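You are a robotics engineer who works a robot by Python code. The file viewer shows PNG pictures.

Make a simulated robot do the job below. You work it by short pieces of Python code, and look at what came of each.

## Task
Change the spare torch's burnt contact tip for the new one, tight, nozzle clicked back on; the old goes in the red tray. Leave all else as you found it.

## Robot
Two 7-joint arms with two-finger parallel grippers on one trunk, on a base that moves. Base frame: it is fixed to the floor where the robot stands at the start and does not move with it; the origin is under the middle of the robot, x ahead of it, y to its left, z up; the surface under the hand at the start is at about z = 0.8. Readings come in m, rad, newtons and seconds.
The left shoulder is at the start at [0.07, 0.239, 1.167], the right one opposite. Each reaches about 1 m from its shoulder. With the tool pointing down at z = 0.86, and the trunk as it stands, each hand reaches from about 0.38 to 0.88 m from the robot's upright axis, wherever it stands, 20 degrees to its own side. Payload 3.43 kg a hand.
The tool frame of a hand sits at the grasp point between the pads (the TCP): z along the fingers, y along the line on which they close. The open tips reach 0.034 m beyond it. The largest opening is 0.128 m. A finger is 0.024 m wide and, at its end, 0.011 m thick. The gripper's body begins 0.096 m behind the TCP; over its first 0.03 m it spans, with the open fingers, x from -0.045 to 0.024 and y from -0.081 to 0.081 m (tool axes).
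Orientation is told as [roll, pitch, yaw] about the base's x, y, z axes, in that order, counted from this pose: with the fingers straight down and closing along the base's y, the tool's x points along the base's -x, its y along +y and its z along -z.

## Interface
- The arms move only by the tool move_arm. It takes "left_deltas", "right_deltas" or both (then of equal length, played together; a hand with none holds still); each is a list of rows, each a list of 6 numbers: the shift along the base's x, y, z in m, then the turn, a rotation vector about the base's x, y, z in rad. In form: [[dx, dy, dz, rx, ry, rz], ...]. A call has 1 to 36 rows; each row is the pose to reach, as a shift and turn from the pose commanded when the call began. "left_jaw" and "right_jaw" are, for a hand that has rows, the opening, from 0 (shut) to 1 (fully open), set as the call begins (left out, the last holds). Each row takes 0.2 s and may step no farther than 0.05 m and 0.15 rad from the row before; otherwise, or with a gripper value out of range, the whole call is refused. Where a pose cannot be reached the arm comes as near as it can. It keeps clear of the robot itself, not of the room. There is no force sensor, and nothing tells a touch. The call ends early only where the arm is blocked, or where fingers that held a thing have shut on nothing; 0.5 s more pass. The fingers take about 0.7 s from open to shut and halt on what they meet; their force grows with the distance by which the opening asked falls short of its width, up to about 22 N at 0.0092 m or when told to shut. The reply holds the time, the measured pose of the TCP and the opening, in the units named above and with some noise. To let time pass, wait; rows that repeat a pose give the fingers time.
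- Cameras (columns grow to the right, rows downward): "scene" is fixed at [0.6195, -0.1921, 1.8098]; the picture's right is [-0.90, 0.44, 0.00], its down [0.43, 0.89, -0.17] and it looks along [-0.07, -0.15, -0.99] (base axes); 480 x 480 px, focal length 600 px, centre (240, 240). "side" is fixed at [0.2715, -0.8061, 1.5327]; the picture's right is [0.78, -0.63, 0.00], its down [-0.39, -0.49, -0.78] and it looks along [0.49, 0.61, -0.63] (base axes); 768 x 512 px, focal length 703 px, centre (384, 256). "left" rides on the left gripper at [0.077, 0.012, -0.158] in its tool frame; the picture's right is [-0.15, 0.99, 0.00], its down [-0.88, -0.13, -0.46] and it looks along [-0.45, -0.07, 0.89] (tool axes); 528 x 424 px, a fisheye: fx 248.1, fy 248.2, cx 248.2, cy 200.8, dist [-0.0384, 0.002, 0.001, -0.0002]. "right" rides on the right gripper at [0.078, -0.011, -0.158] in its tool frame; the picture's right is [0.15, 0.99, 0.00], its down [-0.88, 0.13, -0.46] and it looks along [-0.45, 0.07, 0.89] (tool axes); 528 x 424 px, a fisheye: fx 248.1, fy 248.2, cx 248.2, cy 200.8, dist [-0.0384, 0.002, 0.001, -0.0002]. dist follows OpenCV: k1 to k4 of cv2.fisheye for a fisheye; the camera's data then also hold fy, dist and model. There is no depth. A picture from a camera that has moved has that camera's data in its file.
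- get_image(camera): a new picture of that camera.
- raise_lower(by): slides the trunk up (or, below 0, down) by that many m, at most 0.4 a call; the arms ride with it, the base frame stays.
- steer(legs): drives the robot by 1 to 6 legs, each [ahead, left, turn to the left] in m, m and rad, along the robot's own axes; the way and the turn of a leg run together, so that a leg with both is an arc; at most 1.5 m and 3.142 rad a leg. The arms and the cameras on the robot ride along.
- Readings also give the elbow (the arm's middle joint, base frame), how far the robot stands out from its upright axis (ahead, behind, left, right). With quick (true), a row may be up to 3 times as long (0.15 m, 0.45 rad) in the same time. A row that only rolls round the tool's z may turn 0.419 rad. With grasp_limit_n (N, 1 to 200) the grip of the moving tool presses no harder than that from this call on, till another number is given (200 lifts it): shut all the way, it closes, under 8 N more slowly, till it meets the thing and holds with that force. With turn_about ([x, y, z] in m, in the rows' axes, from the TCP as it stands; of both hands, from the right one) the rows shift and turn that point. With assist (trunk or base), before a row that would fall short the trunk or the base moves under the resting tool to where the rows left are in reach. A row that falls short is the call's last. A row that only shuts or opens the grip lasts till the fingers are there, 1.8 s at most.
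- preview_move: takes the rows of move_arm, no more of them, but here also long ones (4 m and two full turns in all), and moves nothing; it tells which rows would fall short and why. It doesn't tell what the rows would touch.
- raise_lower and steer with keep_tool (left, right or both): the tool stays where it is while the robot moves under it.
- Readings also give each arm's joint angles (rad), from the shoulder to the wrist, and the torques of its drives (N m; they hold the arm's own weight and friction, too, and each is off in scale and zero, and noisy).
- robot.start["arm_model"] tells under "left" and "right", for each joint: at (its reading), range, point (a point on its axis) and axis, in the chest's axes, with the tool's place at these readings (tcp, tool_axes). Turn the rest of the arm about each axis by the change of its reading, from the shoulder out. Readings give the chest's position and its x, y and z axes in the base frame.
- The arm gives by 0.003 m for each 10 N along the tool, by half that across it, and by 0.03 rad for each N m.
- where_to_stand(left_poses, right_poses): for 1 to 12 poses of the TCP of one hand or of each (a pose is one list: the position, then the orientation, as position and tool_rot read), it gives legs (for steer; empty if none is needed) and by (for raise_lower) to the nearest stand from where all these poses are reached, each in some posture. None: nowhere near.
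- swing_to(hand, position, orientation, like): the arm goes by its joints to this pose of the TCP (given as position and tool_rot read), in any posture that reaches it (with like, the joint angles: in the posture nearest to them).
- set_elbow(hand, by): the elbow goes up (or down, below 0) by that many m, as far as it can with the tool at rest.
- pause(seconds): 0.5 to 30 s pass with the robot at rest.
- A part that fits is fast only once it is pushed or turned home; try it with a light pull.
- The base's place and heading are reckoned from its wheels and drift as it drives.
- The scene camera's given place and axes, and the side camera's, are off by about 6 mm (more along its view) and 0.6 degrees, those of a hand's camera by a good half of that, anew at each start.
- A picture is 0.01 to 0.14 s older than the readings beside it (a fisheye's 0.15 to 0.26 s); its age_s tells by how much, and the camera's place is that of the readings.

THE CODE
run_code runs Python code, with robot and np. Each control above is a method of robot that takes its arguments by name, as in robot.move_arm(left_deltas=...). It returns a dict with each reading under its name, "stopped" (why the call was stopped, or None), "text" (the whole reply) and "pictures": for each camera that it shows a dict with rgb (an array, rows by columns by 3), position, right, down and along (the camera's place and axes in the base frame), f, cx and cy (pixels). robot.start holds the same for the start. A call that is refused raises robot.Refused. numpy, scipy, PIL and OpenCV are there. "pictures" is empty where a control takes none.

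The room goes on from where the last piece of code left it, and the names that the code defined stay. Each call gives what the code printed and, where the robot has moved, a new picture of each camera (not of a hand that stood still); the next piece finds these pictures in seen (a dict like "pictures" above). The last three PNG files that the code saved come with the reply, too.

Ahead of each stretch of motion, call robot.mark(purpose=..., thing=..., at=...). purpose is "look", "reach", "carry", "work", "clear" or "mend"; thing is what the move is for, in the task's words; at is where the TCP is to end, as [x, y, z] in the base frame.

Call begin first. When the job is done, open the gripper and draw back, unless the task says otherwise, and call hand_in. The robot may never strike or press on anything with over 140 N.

Request:
begin()

```text
The code runs in /workdir/runs/start0.
time_s: 0.0
left_position: [0.5874, -0.0614, 1.2167]
left_tool_rot: [0.002, 0.001, 0.002]
left_gripper_width: 0.1281
left_joint angles: [1.927, 0.056, -1.302, 1.257, -1.304, 1.939, -1.843]
left_joint torques: [37.42, 4.86, 8.94, -2.57, -0.03, 0.03, 0.03]
left_elbow: [0.4691, 0.2304, 1.324]
right_position: [0.4171, -0.483, 1.1377]
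right_tool_rot: [0.001, 0.001, -0.001]
right_gripper_width: 0.128
right_joint angles: [0.007, 2.091, 0.173, 2.019, 2.114, -1.494, 0.471]
right_joint torques: [7.97, 20.22, 6.83, -4.61, -0.14, -0.19, 0.12]
right_elbow: [0.1011, -0.6075, 1.3864]
trunk travel left (down, up): [-0.647, 0.293]
robot x, y, heading: [-0.0006, -0.0055, 0.003]
stands out: [0.636, 0.299, 0.307, 0.698]
chest position: [0.0037, -0.0027, 1.1663]
chest axes: [[1.0, 0.0, -0.0034], [0.0, 1.0, 0.002], [0.0034, -0.002, 1.0]]
at 0 s; pictures: scene, right, left, side
```

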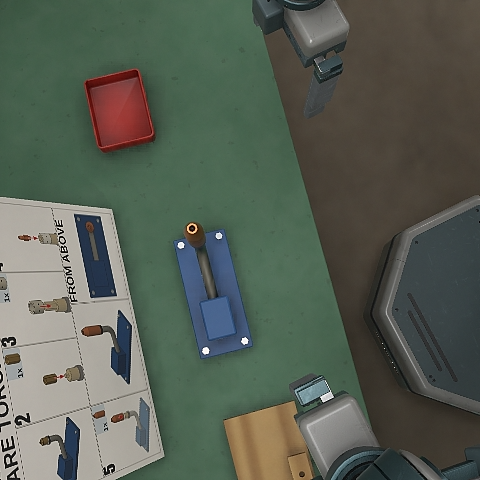

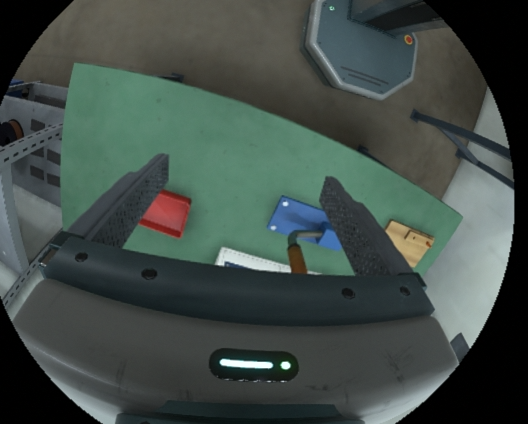

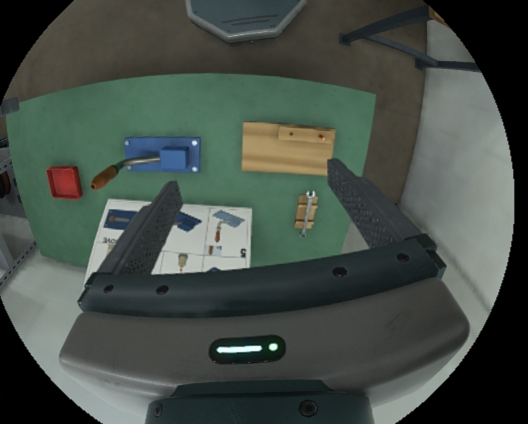

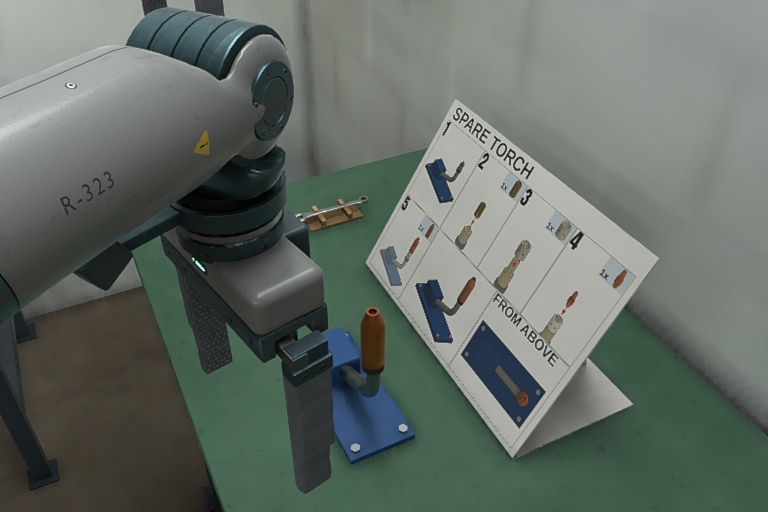

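```python
from PIL import Image
import cv2
S=robot.start
print(S.keys())
for k,p in S['pictures'].items():
    print(k,{a:(np.round(b,4).tolist() if a!='rgb' and not isinstance(b,str) else (b if isinstance(b,str) else b.shape)) for a,b in p.items()})
print(S['arm_model'])
def crop(p,box,s,name):
    im=Image.fromarray(p['rgb'] if isinstance(p,dict) else p).crop(box)
    im=im.resize((int(im.width*s),int(im.height*s)),Image.BICUBIC); im.save(name)
P=S['pictures']
crop(P['side'],(350,80,680,470),3,'a.png')
crop(P['scene'],(0,180,280,480),3.5,'b.png')
crop(P['left'],(220,100,360,250),7,'c.png')
```

```text
dict_keys(['stopped', 'text', 'time_s', 'left_position', 'left_tool_rot', 'left_gripper_width', 'left_joint angles', 'left_joint torques', 'left_elbow', 'right_position', 'right_tool_rot', 'right_gripper_width', 'right_joint angles', 'right_joint torques', 'right_elbow', 'trunk travel left (down, up)', 'robot x, y, heading', 'stands out', 'chest position', 'chest axes', 'pictures', 'arm_model'])
scene {'position': [0.6195, -0.1921, 1.8098], 'right': [-0.899, 0.438, 0.0], 'down': [0.4318, 0.8863, -0.1674], 'along': [-0.0733, -0.1505, -0.9859], 'f': 599.6, 'cx': 240.0, 'cy': 240.0, 'age_s': 0.094, 'rgb': (480, 480, 3)}
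right {'position': [0.3397, -0.4942, 1.2967], 'right': [-0.1469, 0.9892, 0.0011], 'down': [0.8809, 0.1302, 0.455], 'along': [0.4499, 0.0678, -0.8905], 'f': 248.1, 'cx': 248.2, 'cy': 200.8, 'fy': 248.2, 'dist': [-0.0384, 0.002, 0.001, -0.0002], 'model': 'fisheye', 'age_s': 0.222, 'rgb': (424, 528, 3)}
left {'position': [0.5098, -0.05, 1.3744], 'right': [0.1458, 0.9893, 0.0006], 'down': [0.8809, -0.1301, 0.4551], 'along': [0.4503, -0.0658, -0.8904], 'f': 248.1, 'cx': 248.2, 'cy': 200.8, 'fy': 248.2, 'dist': [-0.0384, 0.002, 0.001, -0.0002], 'model': 'fisheye', 'age_s': 0.193, 'rgb': (424, 528, 3)}
side {'position': [0.2715, -0.8061, 1.5327], 'right': [0.7792, -0.6267, 0.0], 'down': [-0.3928, -0.4884, -0.7792], 'along': [0.4884, 0.6072, -0.6267], 'f': 703.4, 'cx': 384.0, 'cy': 256.0, 'age_s': 0.083, 'rgb': (512, 768, 3)}
{'left': {'at': [1.92719, 0.05568, -1.30202, 1.25664, -1.30306, 1.93976, -1.8422], 'range': [[-1.15192, 2.96706], [-0.40143, 2.56563], [-2.56563, 2.56563], [0.03491, 2.51327], [-2.86234, 2.86234], [-2.00713, 2.00713], [-3.00197, 3.00197]], 'point': [[0.066, 0.1657, 0.0002], [0.066, 0.2418, 0.0001], [0.1861, 0.2491, 0.0453], [0.465, 0.2346, 0.1594], [0.5211, 0.1494, 0.2069], [0.5778, -0.0561, 0.2904], [0.5781, -0.0562, 0.2354]], 'axis': [[0.0, -1.0, 0.002], [-0.3521, 0.0019, 0.936], [-0.9345, -0.0564, -0.3514], [0.3533, -0.2669, -0.8966], [-0.2477, 0.8975, -0.3648], [0.9634, 0.2679, 0.0049], [-0.0059, 0.003, 1.0]], 'slides': [False, False, False, False, False, False, False], 'tcp': [0.5792, -0.0568, 0.0544], 'tool_axes': [[-1.0, 0.0002, -0.0059], [0.0002, 1.0, -0.003], [0.0059, -0.003, -1.0]]}, 'right': {'at': [0.00768, 2.09178, 0.17191, 2.01935, 2.1129, -1.49365, 0.47124], 'range': [[-1.15192, 2.96706], [-0.40143, 2.56563], [-2.56563, 2.56563], [0.03491, 2.51327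], [-2.86234, 2.86234], [-2.00713, 2.00713], [-3.00197, 3.00197]], 'point': [[0.066, -0.1609, 0.0009], [0.066, -0.2371, 0.0011], [0.0653, -0.3484, 0.0653], [0.0958, -0.6054, 0.2202], [0.2053, -0.5809, 0.2293], [0.4087, -0.4773, 0.2125], [0.409, -0.4775, 0.1575]], 'axis': [[0.0, -1.0, 0.002], [-0.9999, 0.0, -0.011], [-0.0055, -0.8663, 0.4994], [-0.1805, 0.4921, 0.8516], [0.8887, 0.4527, -0.0732], [0.4542, -0.8909, 0.0052], [0.0058, -0.0029, -1.0]], 'slides': [False, False, False, False, False, False, False], 'tcp': [0.41, -0.478, -0.0235], 'tool_axes': [[-1.0, -0.0003, -0.0058], [-0.0003, 1.0, -0.0029], [0.0058, -0.0029, -1.0]]}}
at 0 s; pictures: a.png, b.png, c.png
```

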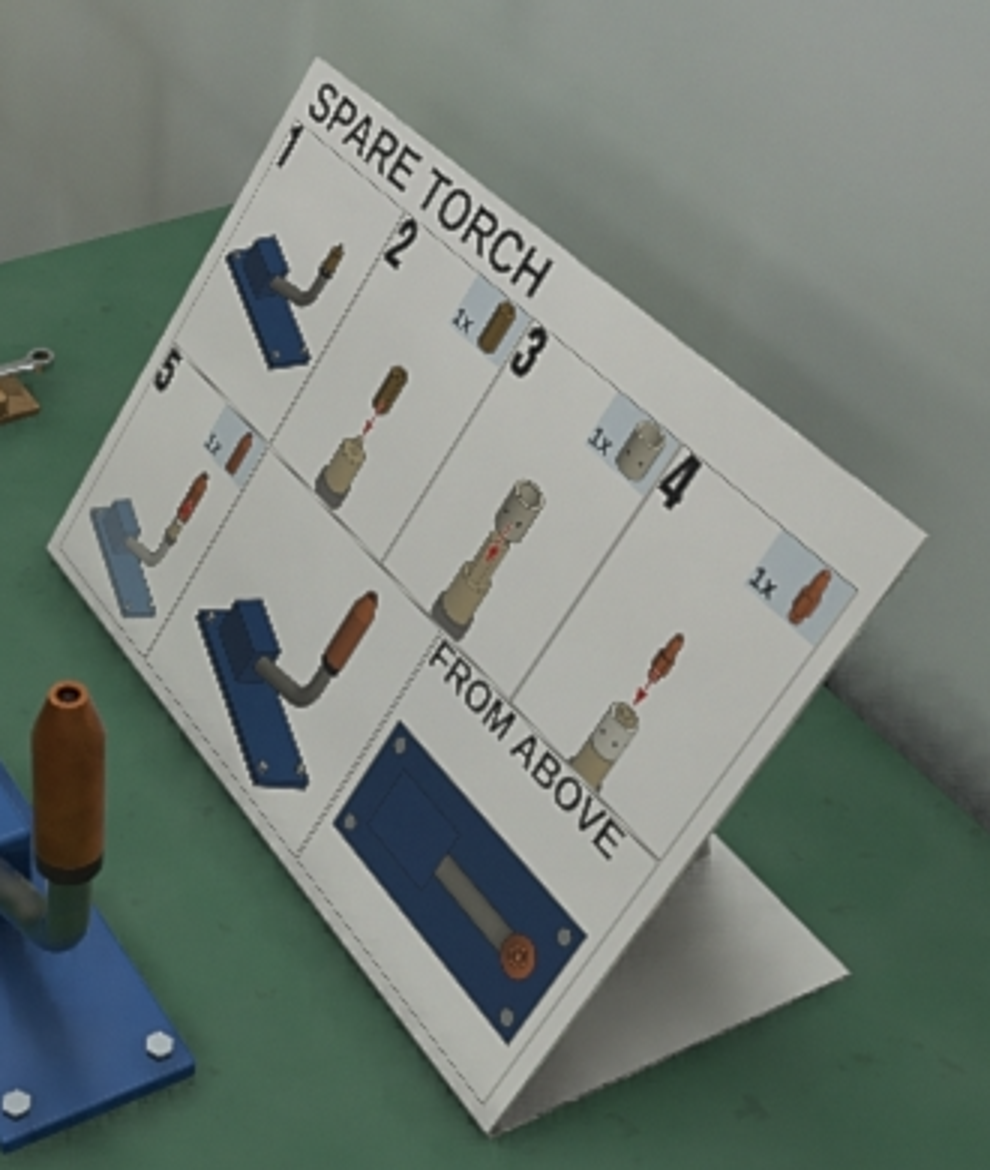

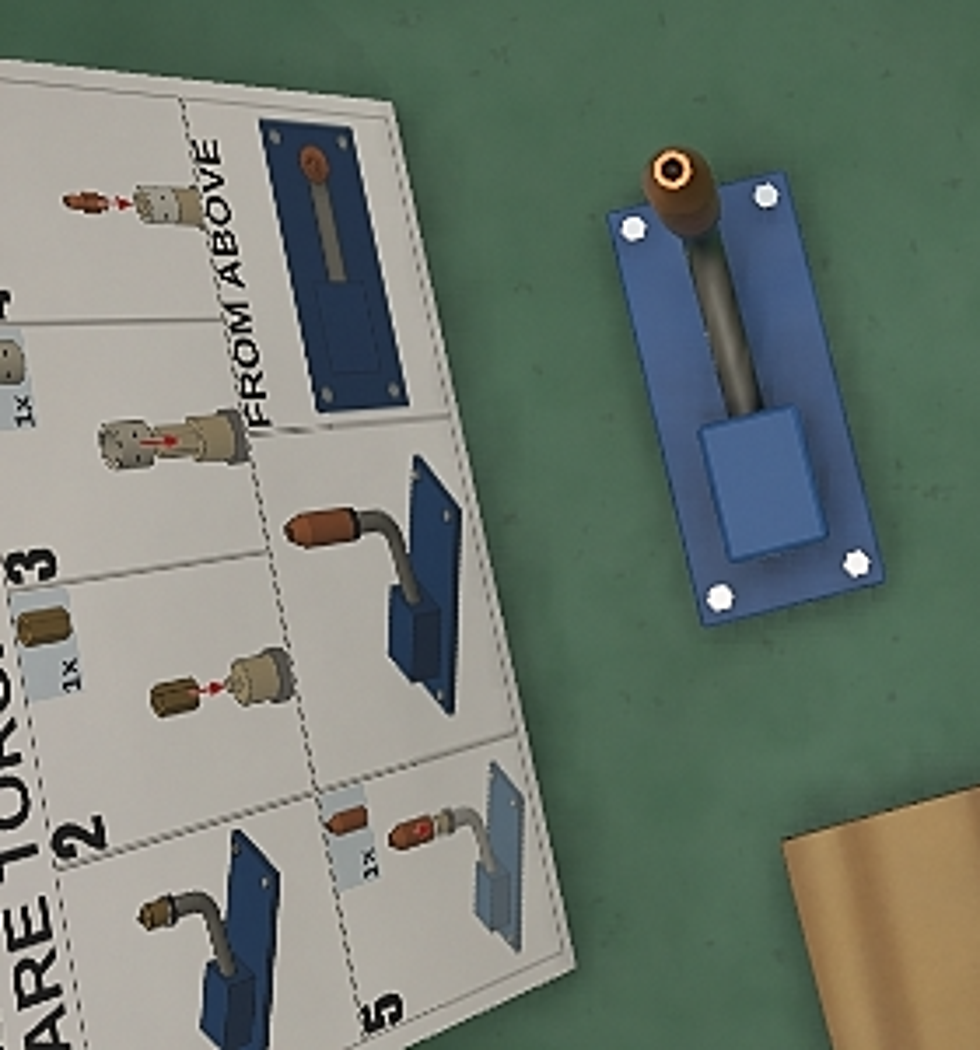

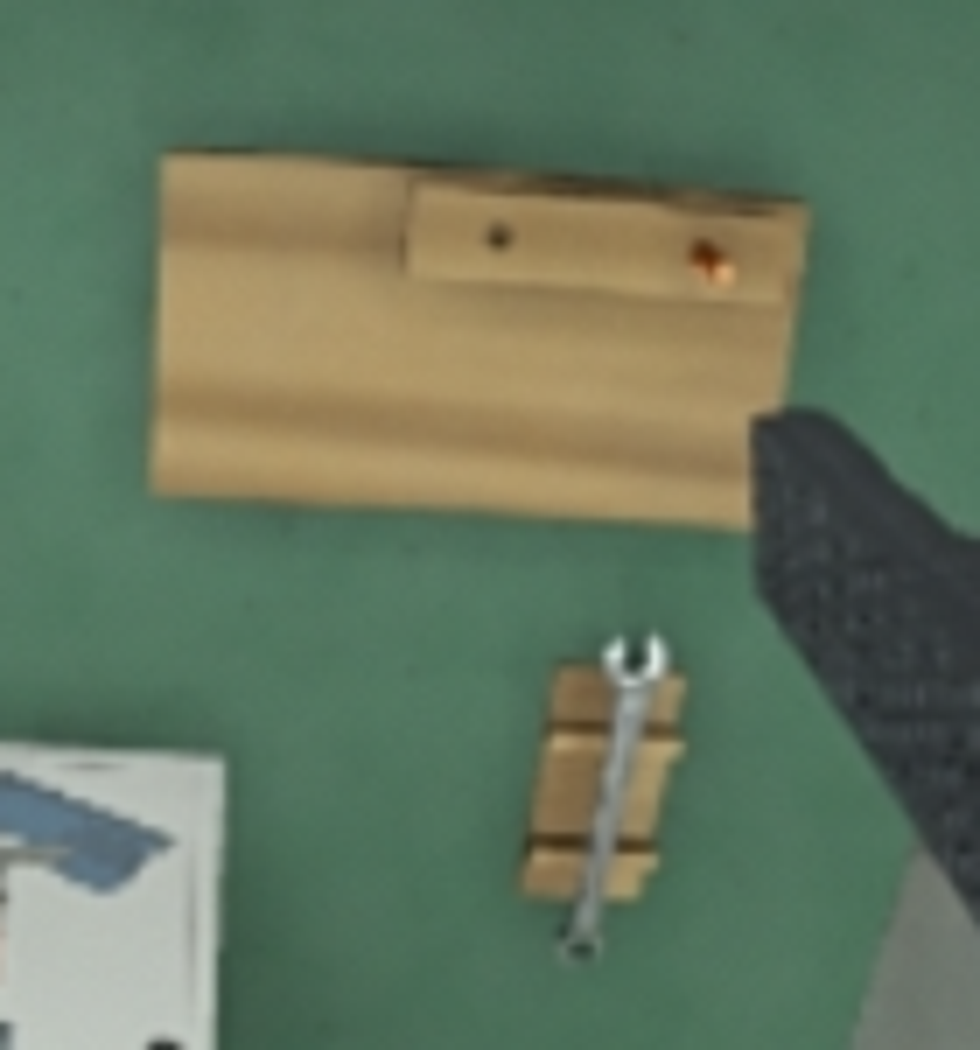

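```python
from scipy.spatial.transform import Rotation as Rot
def pic(cam,n=1):
    ps=[]
    for i in range(n):
        r=robot.get_image(camera=cam)
        ps.append(r['pictures'][cam])
    p=dict(ps[-1]); p['rgb']=np.clip(np.mean([q['rgb'].astype(float) for q in ps],0)+.5,0,255).astype(np.uint8)
    for k in ['position','right','down','along']:
        p[k]=np.mean([q[k] for q in ps],0)
    return p
def ray(p,u,v):
    if p.get('model')=='fisheye':
        K=np.array([[p['f'],0,p['cx']],[0,p['fy'],p['cy']],[0,0,1.]])
        x,y=cv2.fisheye.undistortPoints(np.array([[[u,v]]],float),K,np.array(p['dist'],float))[0,0]
    else: x,y=(u-p['cx'])/p['f'],(v-p['cy'])/p['f']
    d=np.array(p['right'])*x+np.array(p['down'])*y+np.array(p['along'])
    return np.array(p['position']),d/np.linalg.norm(d)
def proj(p,X):
    X=np.atleast_2d(X)-np.array(p['position'])
    c=X@np.array([p['right'],p['down'],p['along']]).T
    if p.get('model')=='fisheye':
        r=np.hypot(c[:,0],c[:,1]); th=np.arctan2(r,c[:,2]); k=p['dist']
        td=th*(1+k[0]*th**2+k[1]*th**4+k[2]*th**6+k[3]*th**8)
        o=np.c_[p['cx']+p['f']*td*c[:,0]/r,p['cy']+p['fy']*td*c[:,1]/r]
    else: o=np.c_[p['cx']+p['f']*c[:,0]/c[:,2],p['cy']+p['f']*c[:,1]/c[:,2]]
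    return o.squeeze()
def onz(p,u,v,z):
    o,d=ray(p,u,v); return o+d*(z-o[2])/d[2]
def tri(*obs):
    A=np.zeros((3,3));b=np.zeros(3);rs=[]
    for p,u,v in obs:
        o,d=ray(p,u,v);M=np.eye(3)-np.outer(d,d);A+=M;b+=M@o;rs.append((M,o))
    X=np.linalg.solve(A,b)
    return X,[round(float(np.linalg.norm(M@(X-o))),4) for M,o in rs]
np.set_printoptions(precision=4,suppress=True,linewidth=150)
import time
t=time.time()
P0={c:pic(c,8) for c in ['scene','side','left','right']}
print(time.time()-t)
src=np.float32([[350+318/3,80+57/3],[350+929/3,80+535/3],[350+490/3,80+1137/3],[350+47/3,80+547/3]])
H=cv2.getPerspectiveTransform(src,np.float32([[0,0],[1400,0],[1400,1000],[0,1000]]))
Image.fromarray(cv2.warpPerspective(P0['side']['rgb'],H,(1400,1000),flags=cv2.INTER_CUBIC)).save('a.png')
crop(P0['side'],(280,180,390,250),9,'b.png')
crop(P0['right'],(260,170,450,290),6,'c.png')
print(robot.get_image(camera='side')['text'])
```

```text
13.241461515426636
taken
at 0 s; pictures: a.png, b.png, c.png
```

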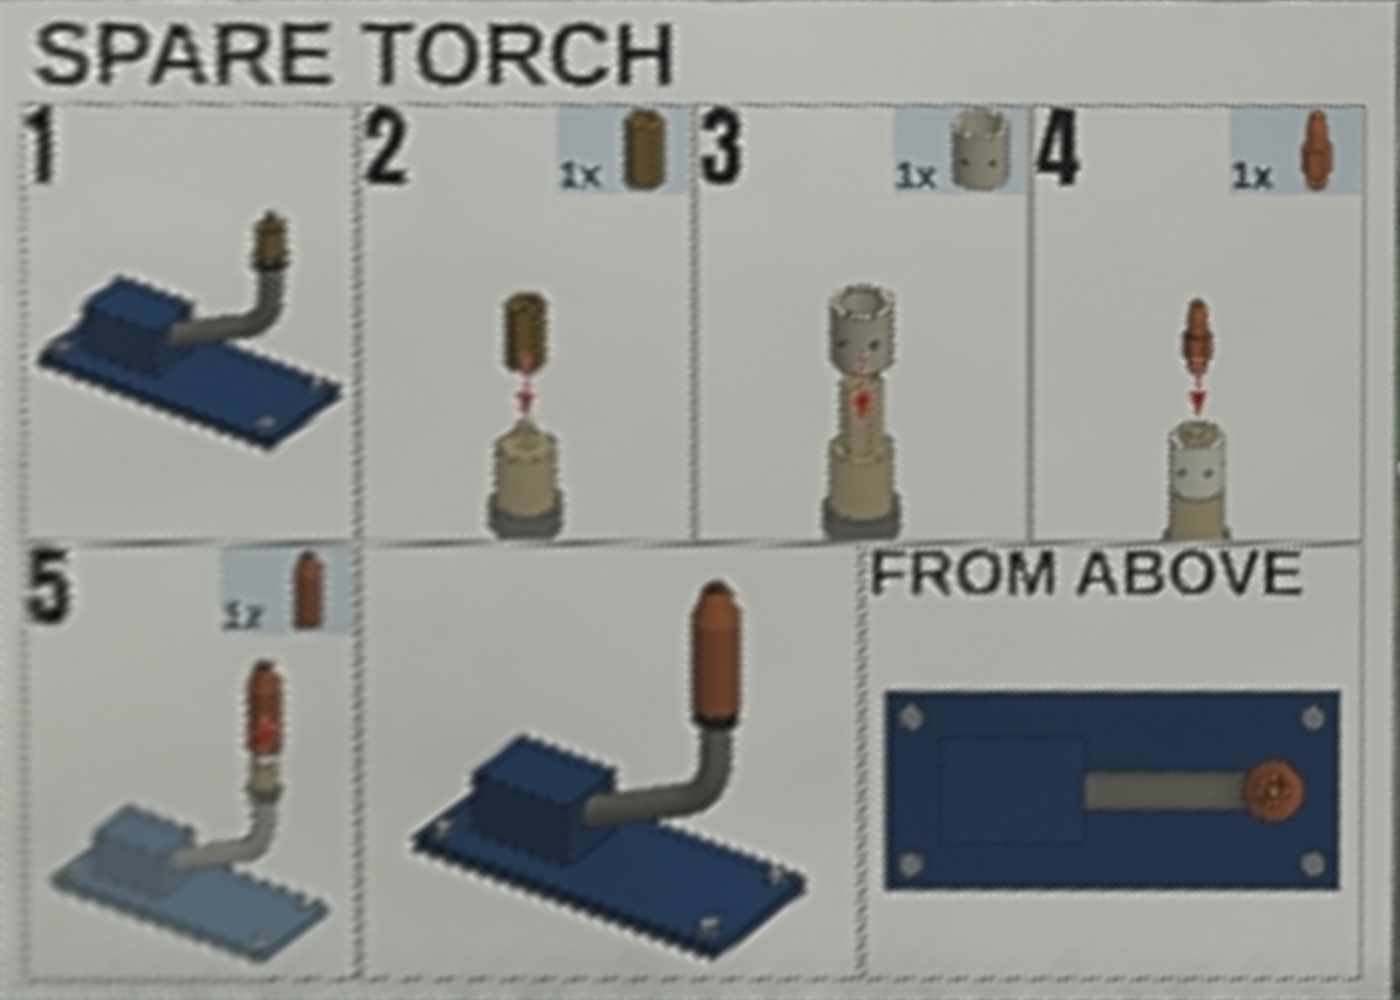

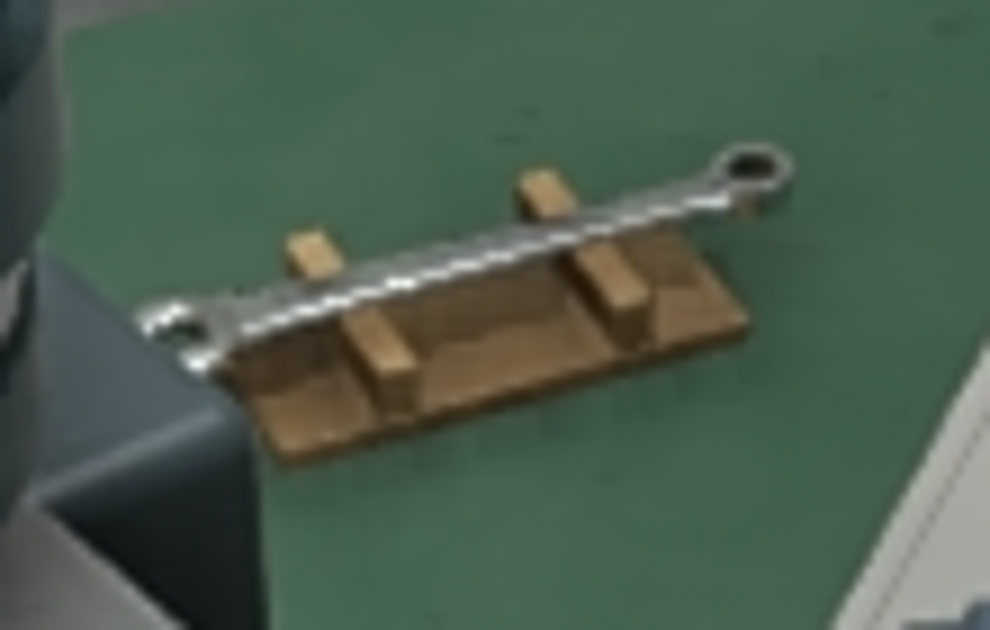

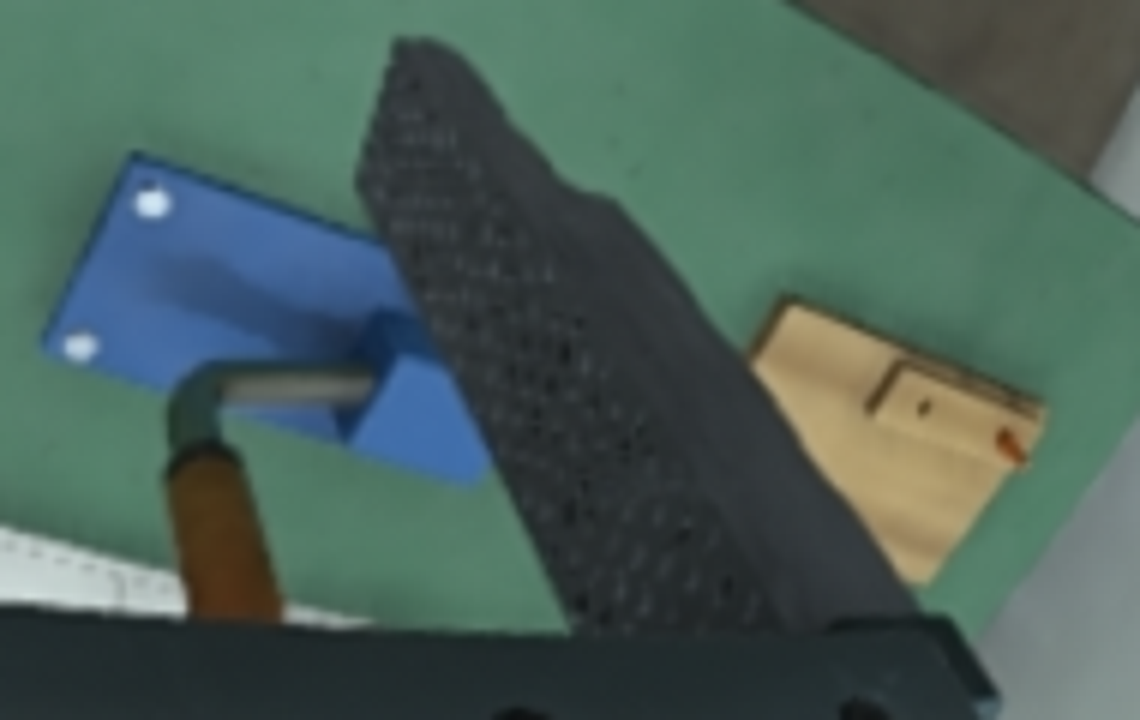

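```python
from PIL import ImageDraw
def grid(p,box,s,name=None,step=10,pts=None):
    im=Image.fromarray(p['rgb'] if isinstance(p,dict) else p).crop(box)
    im=im.resize((int(im.width*s),int(im.height*s)),Image.BICUBIC)
    d=ImageDraw.Draw(im)
    for u in range((box[0]//step+1)*step,box[2],step):
        x=(u-box[0]+.5)*s; d.line([x,0,x,8],fill=(255,255,0)); d.text((x+2,8),str(u),fill=(255,255,0))
        for v in range((box[1]//step+1)*step,box[3],step):
            y=(v-box[1]+.5)*s; d.point([(x,y),(x+1,y),(x,y+1),(x+1,y+1)],fill=(255,255,0))
    for v in range((box[1]//step+1)*step,box[3],step):
        y=(v-box[1]+.5)*s; d.line([0,y,8,y],fill=(255,255,0)); d.text((10,y-4),str(v),fill=(255,255,0))
    if pts is not None:
        for u,v in np.atleast_2d(pts):
            x=(u-box[0]+.5)*s;y=(v-box[1]+.5)*s
            d.ellipse([x-1.2,y-1.2,x+1.2,y+1.2],fill=(255,0,255))
    if name: im.save(name)
    return im
def hcat(ims,name):
    W=sum(i.width for i in ims);H=max(i.height for i in ims)
    o=Image.new('RGB',(W,H));x=0
    for i in ims:o.paste(i,(x,0));x+=i.width
    o.save(name)
hcat([grid(P0['scene'],(160,210,270,370),6),grid(P0['side'],(320,300,430,470),6)],'a.png')
grid(P0['left'],(40,115,260,225),6,'b.png')
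grid(P0['right'],(130,170,350,290),6,'c.png')
```

```text
at 0 s; pictures: a.png, b.png, c.png
```

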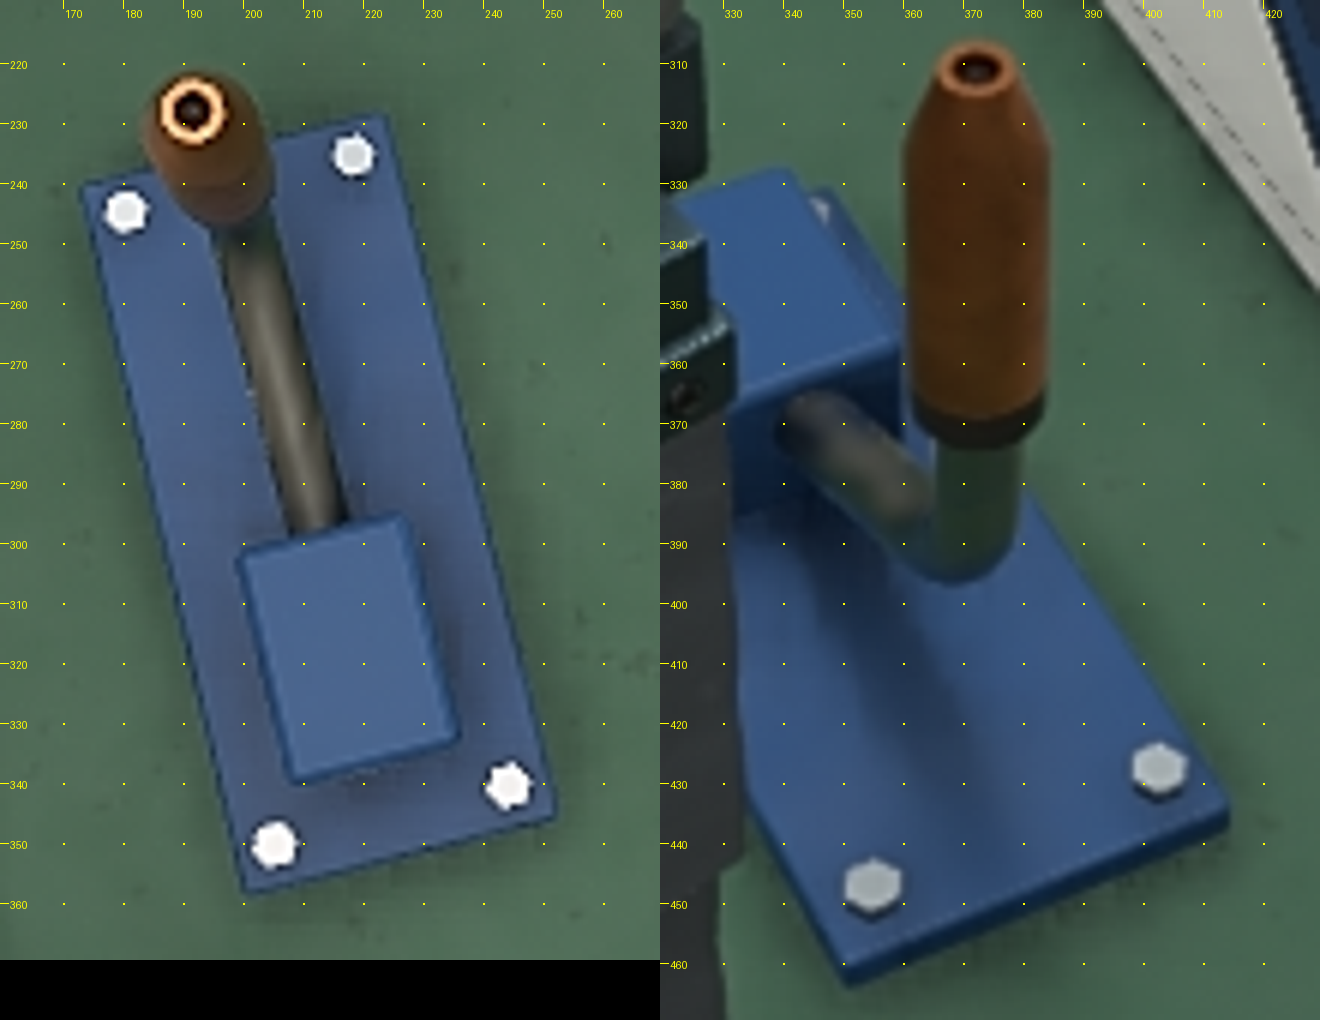

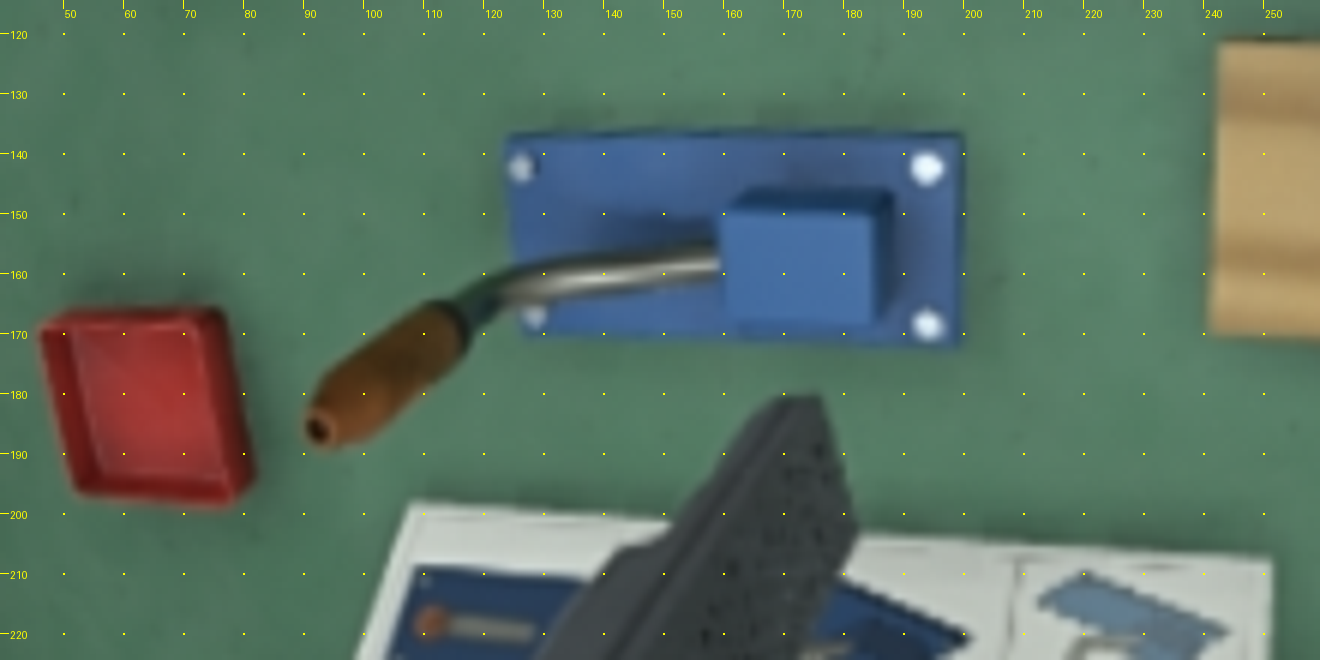

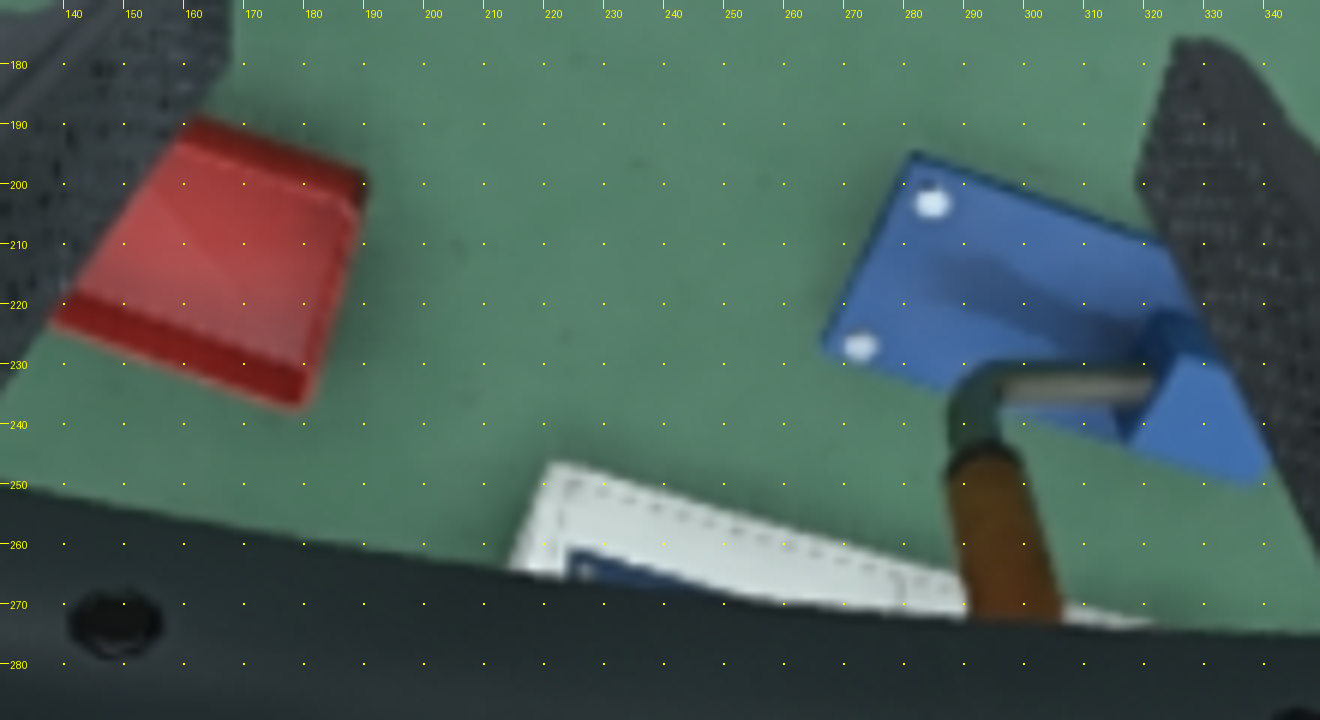

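```python
sc,sd,L0,R0=P0['scene'],P0['side'],P0['left'],P0['right']
print('noz top',tri((sc,191.6,227.8),(sd,372.1,310.8),(L0,92.3,186.0)),tri((sc,191.6,227.8),(sd,372.1,310.8)))
print('b1',tri((sc,218.3,235.3),(sd,355,446.7),(L0,126.2,142.3),(R0,284.9,203.4)))
print('b2',tri((sc,180.5,244.7),(sd,402.8,427.3),(L0,128.4,167),(R0,272.8,227.2)))
print('b3',tri((sc,244.2,340.3),(L0,193.9,142.3)))
print('b4',tri((sc,205.1,350.1),(L0,194,168.5)))
print('card BR',tri((sc,392/3.5-.5,180+101/3.5-.5),(sd,350+490/3-.5,80+1137/3-.5),(L0,107.5,198),(R0,221,246.3)))
print('card BL',tri((sc,576/3.5-.5,180+966/3.5-.5),(sd,350+47/3-.5,80+547/3-.5),(L0,251.3,207.3)))
l=lambda x,y:(L0,220+x/7-.5,100+y/7-.5)
r_=lambda x,y:(R0,260+x/6-.5,170+y/6-.5)
print('hole',tri(l(499,237),r_(924,407),(sc,302,474)))
print('tip top',tri(l(724,275),r_(1024,463)))
print('tip base',tri(l(704,255),r_(1005,439)))
print('ring',tri(l(580,945),(sd,280+752/9-.5,180+167/9-.5)))
print('open',tri(l(635,660),(sd,280+185/9-.5,180+328/9-.5)))
print('board c',tri(l(152,492),(sc,783/3.5-.5,180+843/3.5-.5)))
for q in [(163,155),(810,203),(775,528),(152,492)]: print(onz(*l(*q),0.81))
print('tray',[onz(sc,u,v,0.825) for u,v in [(83,80),(139,68),(157,140),(98,153)]])
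for z in [1.05,1.1,1.15]: print('card top',onz(sd,456,99,z),onz(sd,659,258,z))
```

```text
noz top (array([ 0.6147, -0.3607,  1.008 ]), [0.0037, 0.0034, 0.0061]) (array([ 0.6125, -0.3598,  1.0041]), [0.001, 0.001])
b1 (array([ 0.5788, -0.3723,  0.808 ]), [0.0057, 0.0044, 0.0068, 0.0032])
b2 (array([ 0.6439, -0.3864,  0.8085]), [0.0066, 0.005, 0.0072, 0.0041])
b3 (array([ 0.6146, -0.1896,  0.8413]), [0.0028, 0.0028])
b4 (array([ 0.6768, -0.2032,  0.84  ]), [0.0023, 0.0023])
card BR (array([ 0.7246, -0.5004,  0.798 ]), [0.0082, 0.0051, 0.0063, 0.0066])
card BL (array([ 0.8121, -0.0858,  0.8012]), [0.0045, 0.0038, 0.0069])
hole (array([0.6263, 0.0307, 0.826 ]), [0.0059, 0.002, 0.0053])
tip top (array([0.6429, 0.0996, 0.8483]), [0.0041, 0.0041])
tip base (array([0.6411, 0.0983, 0.829 ]), [0.0034, 0.0034])
ring (array([0.9103, 0.0426, 0.8185]), [0.0054, 0.0054])
open (array([0.7906, 0.0685, 0.8163]), [0.0043, 0.0043])
board c (array([ 0.6963, -0.0943,  0.8452]), [0.0013, 0.0013])
[ 0.5937 -0.0744  0.81  ]
[0.6338 0.1421 0.81  ]
[0.7528 0.1247 0.81  ]
[ 0.7096 -0.0961  0.81  ]
tray [array([ 0.6685, -0.717 ,  0.825 ]), array([ 0.5715, -0.6946,  0.825 ]), array([ 0.598 , -0.5611,  0.825 ]), array([ 0.6983, -0.5842,  0.825 ])]
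card top [ 0.9707 -0.111   1.05  ] [ 0.8793 -0.5292  1.05  ]
card top [ 0.8982 -0.183   1.1   ] [ 0.8163 -0.5579  1.1   ]
card top [ 0.8258 -0.255   1.15  ] [ 0.7534 -0.5866  1.15  ]
at 0 s; pictures: none, as the robot has not moved
```

```python
r=robot.get_image(camera='right'); print(r.keys())
for i in range(4):
    r=robot.get_image(camera='right'); p=r['pictures']['right']; print(p['position'],p['along'],r.get('right_position'))
R_0=np.diag([-1.,1,-1])
def rpy2R(a): return Rot.from_euler('xyz',a).as_matrix()@R_0
for h in ['left','right']:
    p=P0[h];T=np.array(S[h+'_position']);Rm=rpy2R(S[h+'_tool_rot'])
    print(h,Rm.T@(p['position']-T),Rm.T@np.array([p['right'],p['down'],p['along']]).T)
    pts=[T+Rm@np.array([x,y,z]) for x in(-.012,0,.012) for y in (-.064,.064) for z in (0.034,0,-0.03)]
    grid(p,(70,140,430,280),4,h+'.png',step=20,pts=proj(p,pts))
```

```text
dict_keys(['stopped', 'text', 'taken', 'pictures'])
[ 0.3397 -0.4942  1.2967] [ 0.4499  0.0678 -0.8905] None
[ 0.3397 -0.4942  1.2967] [ 0.4499  0.0678 -0.8905] None
[ 0.3397 -0.4942  1.2967] [ 0.4499  0.0678 -0.8905] None
[ 0.3397 -0.4942  1.2967] [ 0.4499  0.0678 -0.8905] None
left [ 0.0777  0.0119 -0.1576] [[-0.1478 -0.8802 -0.4511]
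 [ 0.989  -0.1309 -0.0685]
 [ 0.0012 -0.4562  0.8898]]
right [ 0.0775 -0.0111 -0.1589] [[ 0.1479 -0.8803 -0.4507]
 [ 0.9891  0.1315  0.0674]
 [ 0.     -0.4557  0.8901]]
at 0 s; pictures: left.png, right.png
```

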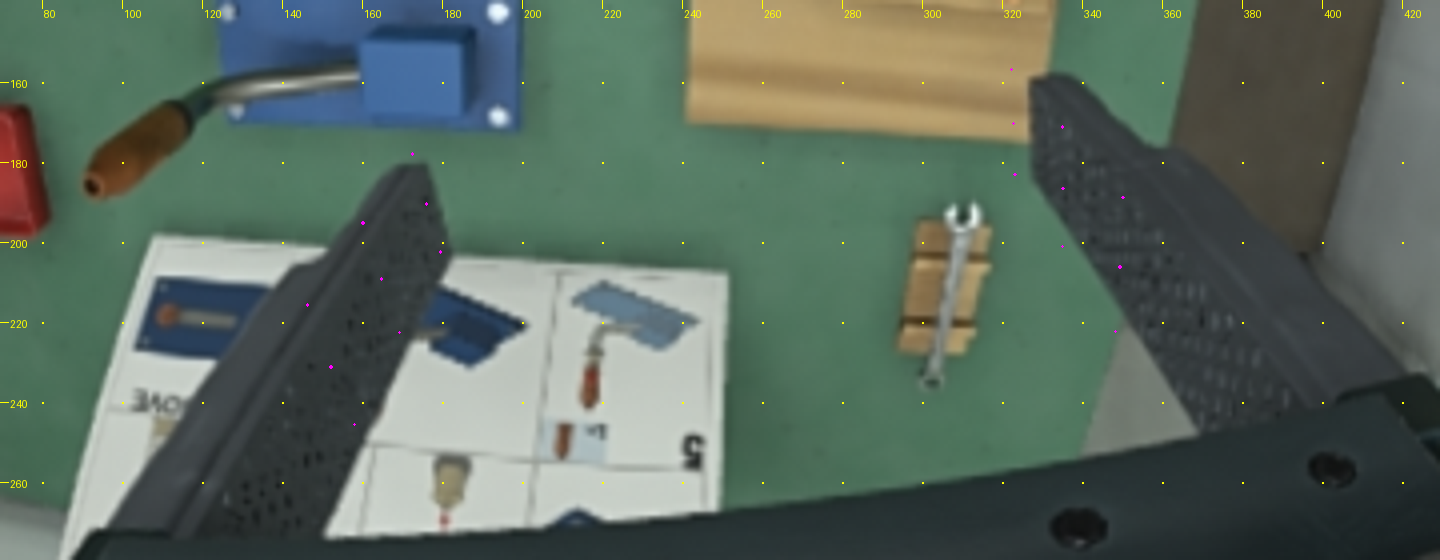

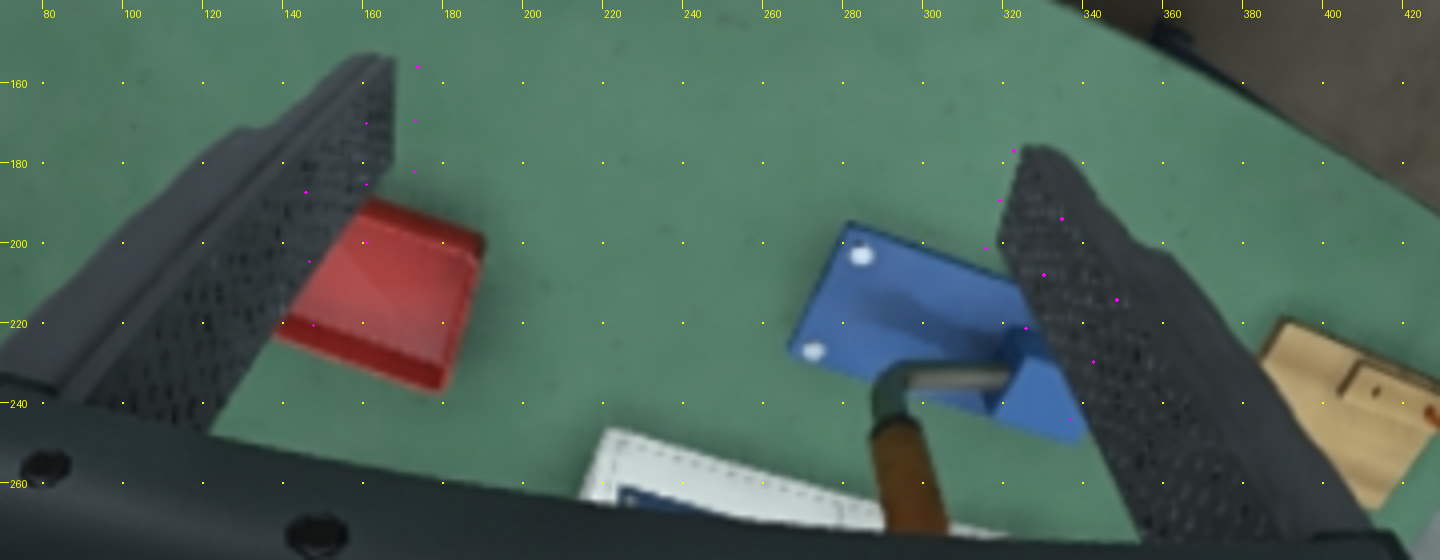

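```python
print('edge',onz(sc,262,33,0.8),onz(sc,369,430,0.8))
print('edge L',onz(L0,375,94,0.8),onz(L0,240,72,0.8), onz(R0,75,63,.8),onz(R0,462,215,.8))
for z in (0,0.4,0.7): print('legs',z,onz(R0,180,76,z),onz(R0,362,149,z),onz(sd,211,498,z))
print('base front',onz(sc,365,320,0.1),onz(sc,390,240,0.1),onz(sc,400,390,.1))
print('other',onz(L0,345,40,0),onz(L0,420,63,0))
print(robot.where_to_stand(left_poses=[[0.85,0.055,0.845,0,0,-0.21],[0.613,-0.30,1.0,0,0,1.57],[0.655,-0.318,1.0,0,0,0.78]],right_poses=[[0.613,-0.36,1.0,0,0,0],[0.64,0.1,0.86,0,0,0],[0.634,-0.64,0.86,0,0,0]]))
grid(R0,(140,0,480,200),4,'a.png',step=20)
grid(sd,(0,280,300,512),4,'b.png',step=20)
```

```text
edge [ 0.3417 -0.6713  0.8   ] [0.4933 0.0262 0.8   ]
edge L [0.5515 0.2628 0.8   ] [ 0.4775 -0.0634  0.8   ] [ 0.2928 -0.9091  0.8   ] [0.5386 0.2607 0.8   ]
legs 0 [ 0.3276 -0.8523  0.    ] [0.5635 0.2096 0.    ] [ 0.5483  0.2102 -0.    ]
legs 0.4 [ 0.3313 -0.7418  0.4   ] [ 0.4945 -0.0075  0.4   ] [ 0.4761 -0.055   0.4   ]
legs 0.7 [ 0.3341 -0.659   0.7   ] [ 0.4427 -0.1703  0.7   ] [ 0.4219 -0.254   0.7   ]
base front [ 0.2751 -0.0919  0.1   ] [ 0.1023 -0.2631  0.1   ] [0.2782 0.1208 0.1   ]
other [0.2795 0.5354 0.    ] [0.3807 1.0885 0.    ]
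{'stopped': None, 'text': 'legs: [[0.225, -0.075, 0.0]]\nby: 0.0', 'legs': [[0.225, -0.075, 0.0]], 'by': 0.0, 'pictures': {}}
at 0 s; pictures: scene, side, a.png, b.png
```

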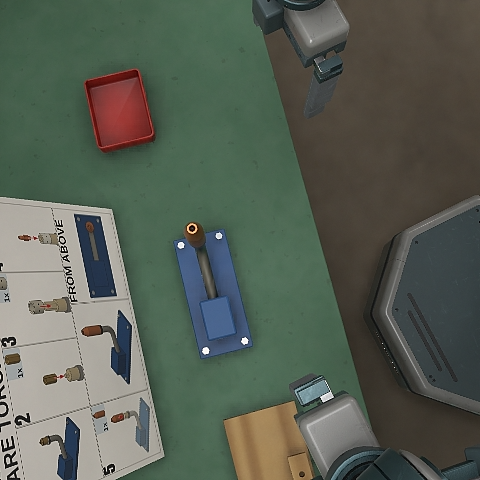

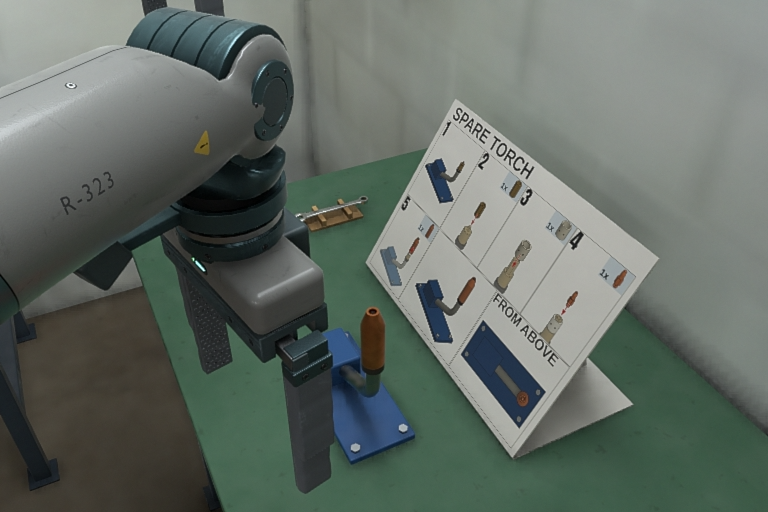

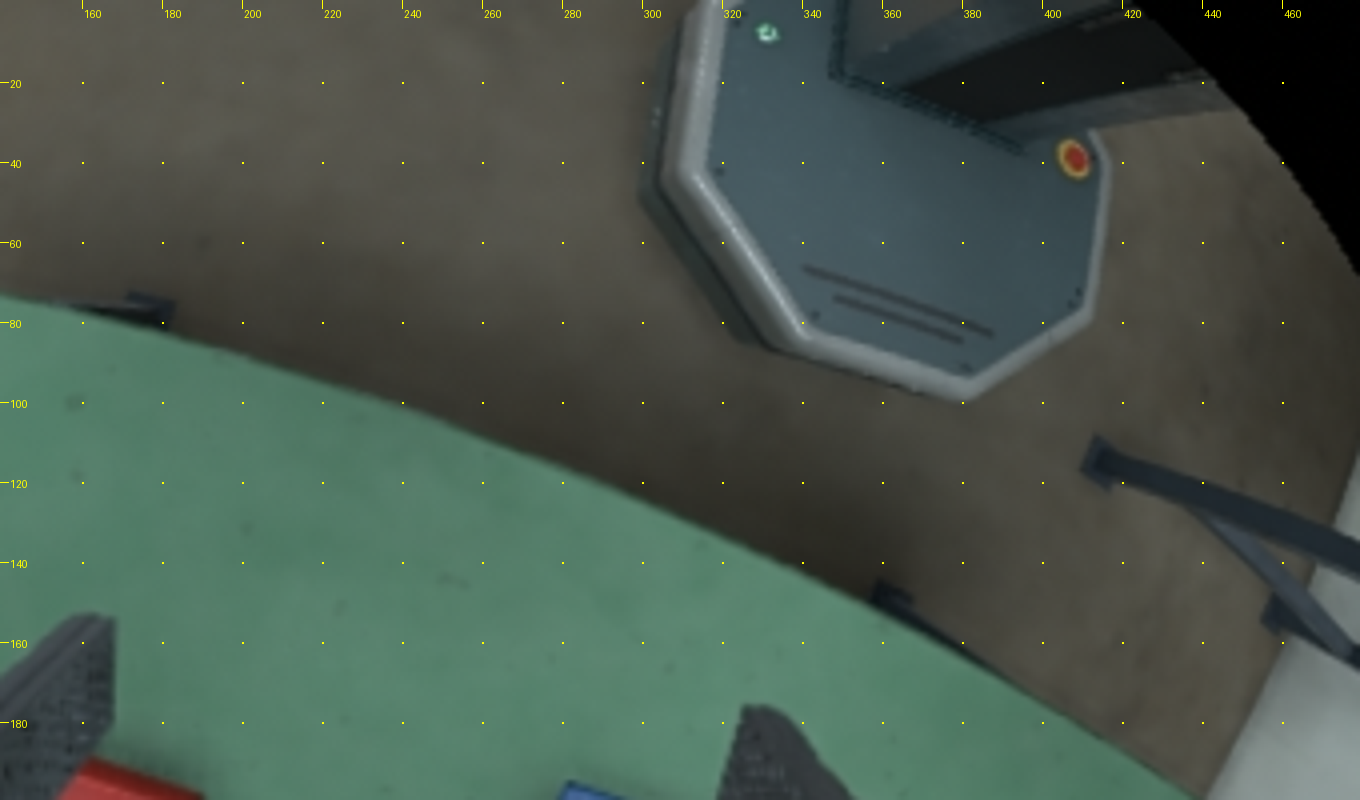

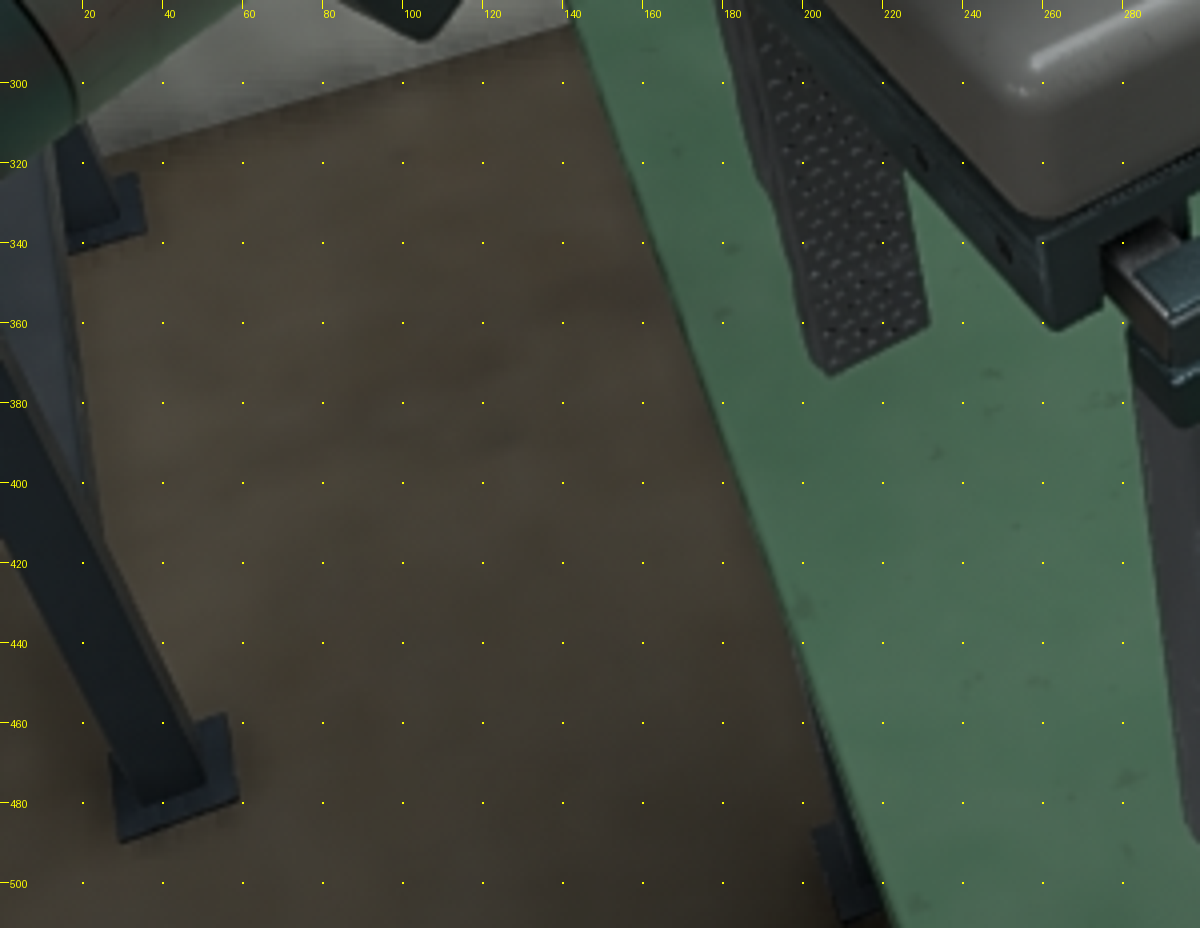

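```python
LOG=[]
def show(r,hands=('left','right')):
    print('t',r['time_s'],'stopped',r['stopped'])
    for h in hands:
        print(h,r[h+'_position'],r[h+'_tool_rot'],'w',r[h+'_gripper_width'],'\n  q',r[h+'_joint angles'],'\n  tau',r[h+'_joint torques'])
robot.mark(purpose='reach',thing='nozzle',at=[0.665,-0.25,1.217])
r=robot.steer(legs=[[0.107,-0.06,-0.2]],keep_tool='right'); LOG.append(r)
print(r['text'])
```

```text
time_s: 3.2
left_position: [0.6615, -0.2458, 1.2166]
left_tool_rot: [0.001, 0.001, -0.197]
left_gripper_width: 0.1281
left_joint angles: [1.927, 0.054, -1.302, 1.255, -1.302, 1.941, -1.841]
left_joint torques: [37.06, 4.48, 8.78, -3.03, -0.16, -0.05, 0.04]
left_elbow: [0.6015, 0.0639, 1.3245]
right_position: [0.4156, -0.4829, 1.139]
right_tool_rot: [0.001, 0.001, 0.001]
right_gripper_width: 0.128
right_joint angles: [-0.136, 2.279, 0.412, 2.26, 2.257, -1.292, 0.593]
right_joint torques: [7.9, 14.14, 5.22, -5.36, -0.17, -0.17, 0.04]
right_elbow: [0.124, -0.6442, 1.4517]
trunk travel left (down, up): [-0.647, 0.293]
robot x, y, heading: [0.0989, -0.0764, -0.199]
stands out: [0.636, 0.299, 0.308, 0.645]
chest position: [0.1002, -0.0741, 1.1671]
chest axes: [[0.9805, -0.1963, -0.0031], [0.1963, 0.9805, 0.0011], [0.0028, -0.0017, 1.0]]
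at 3 s; pictures: scene, left, side
```

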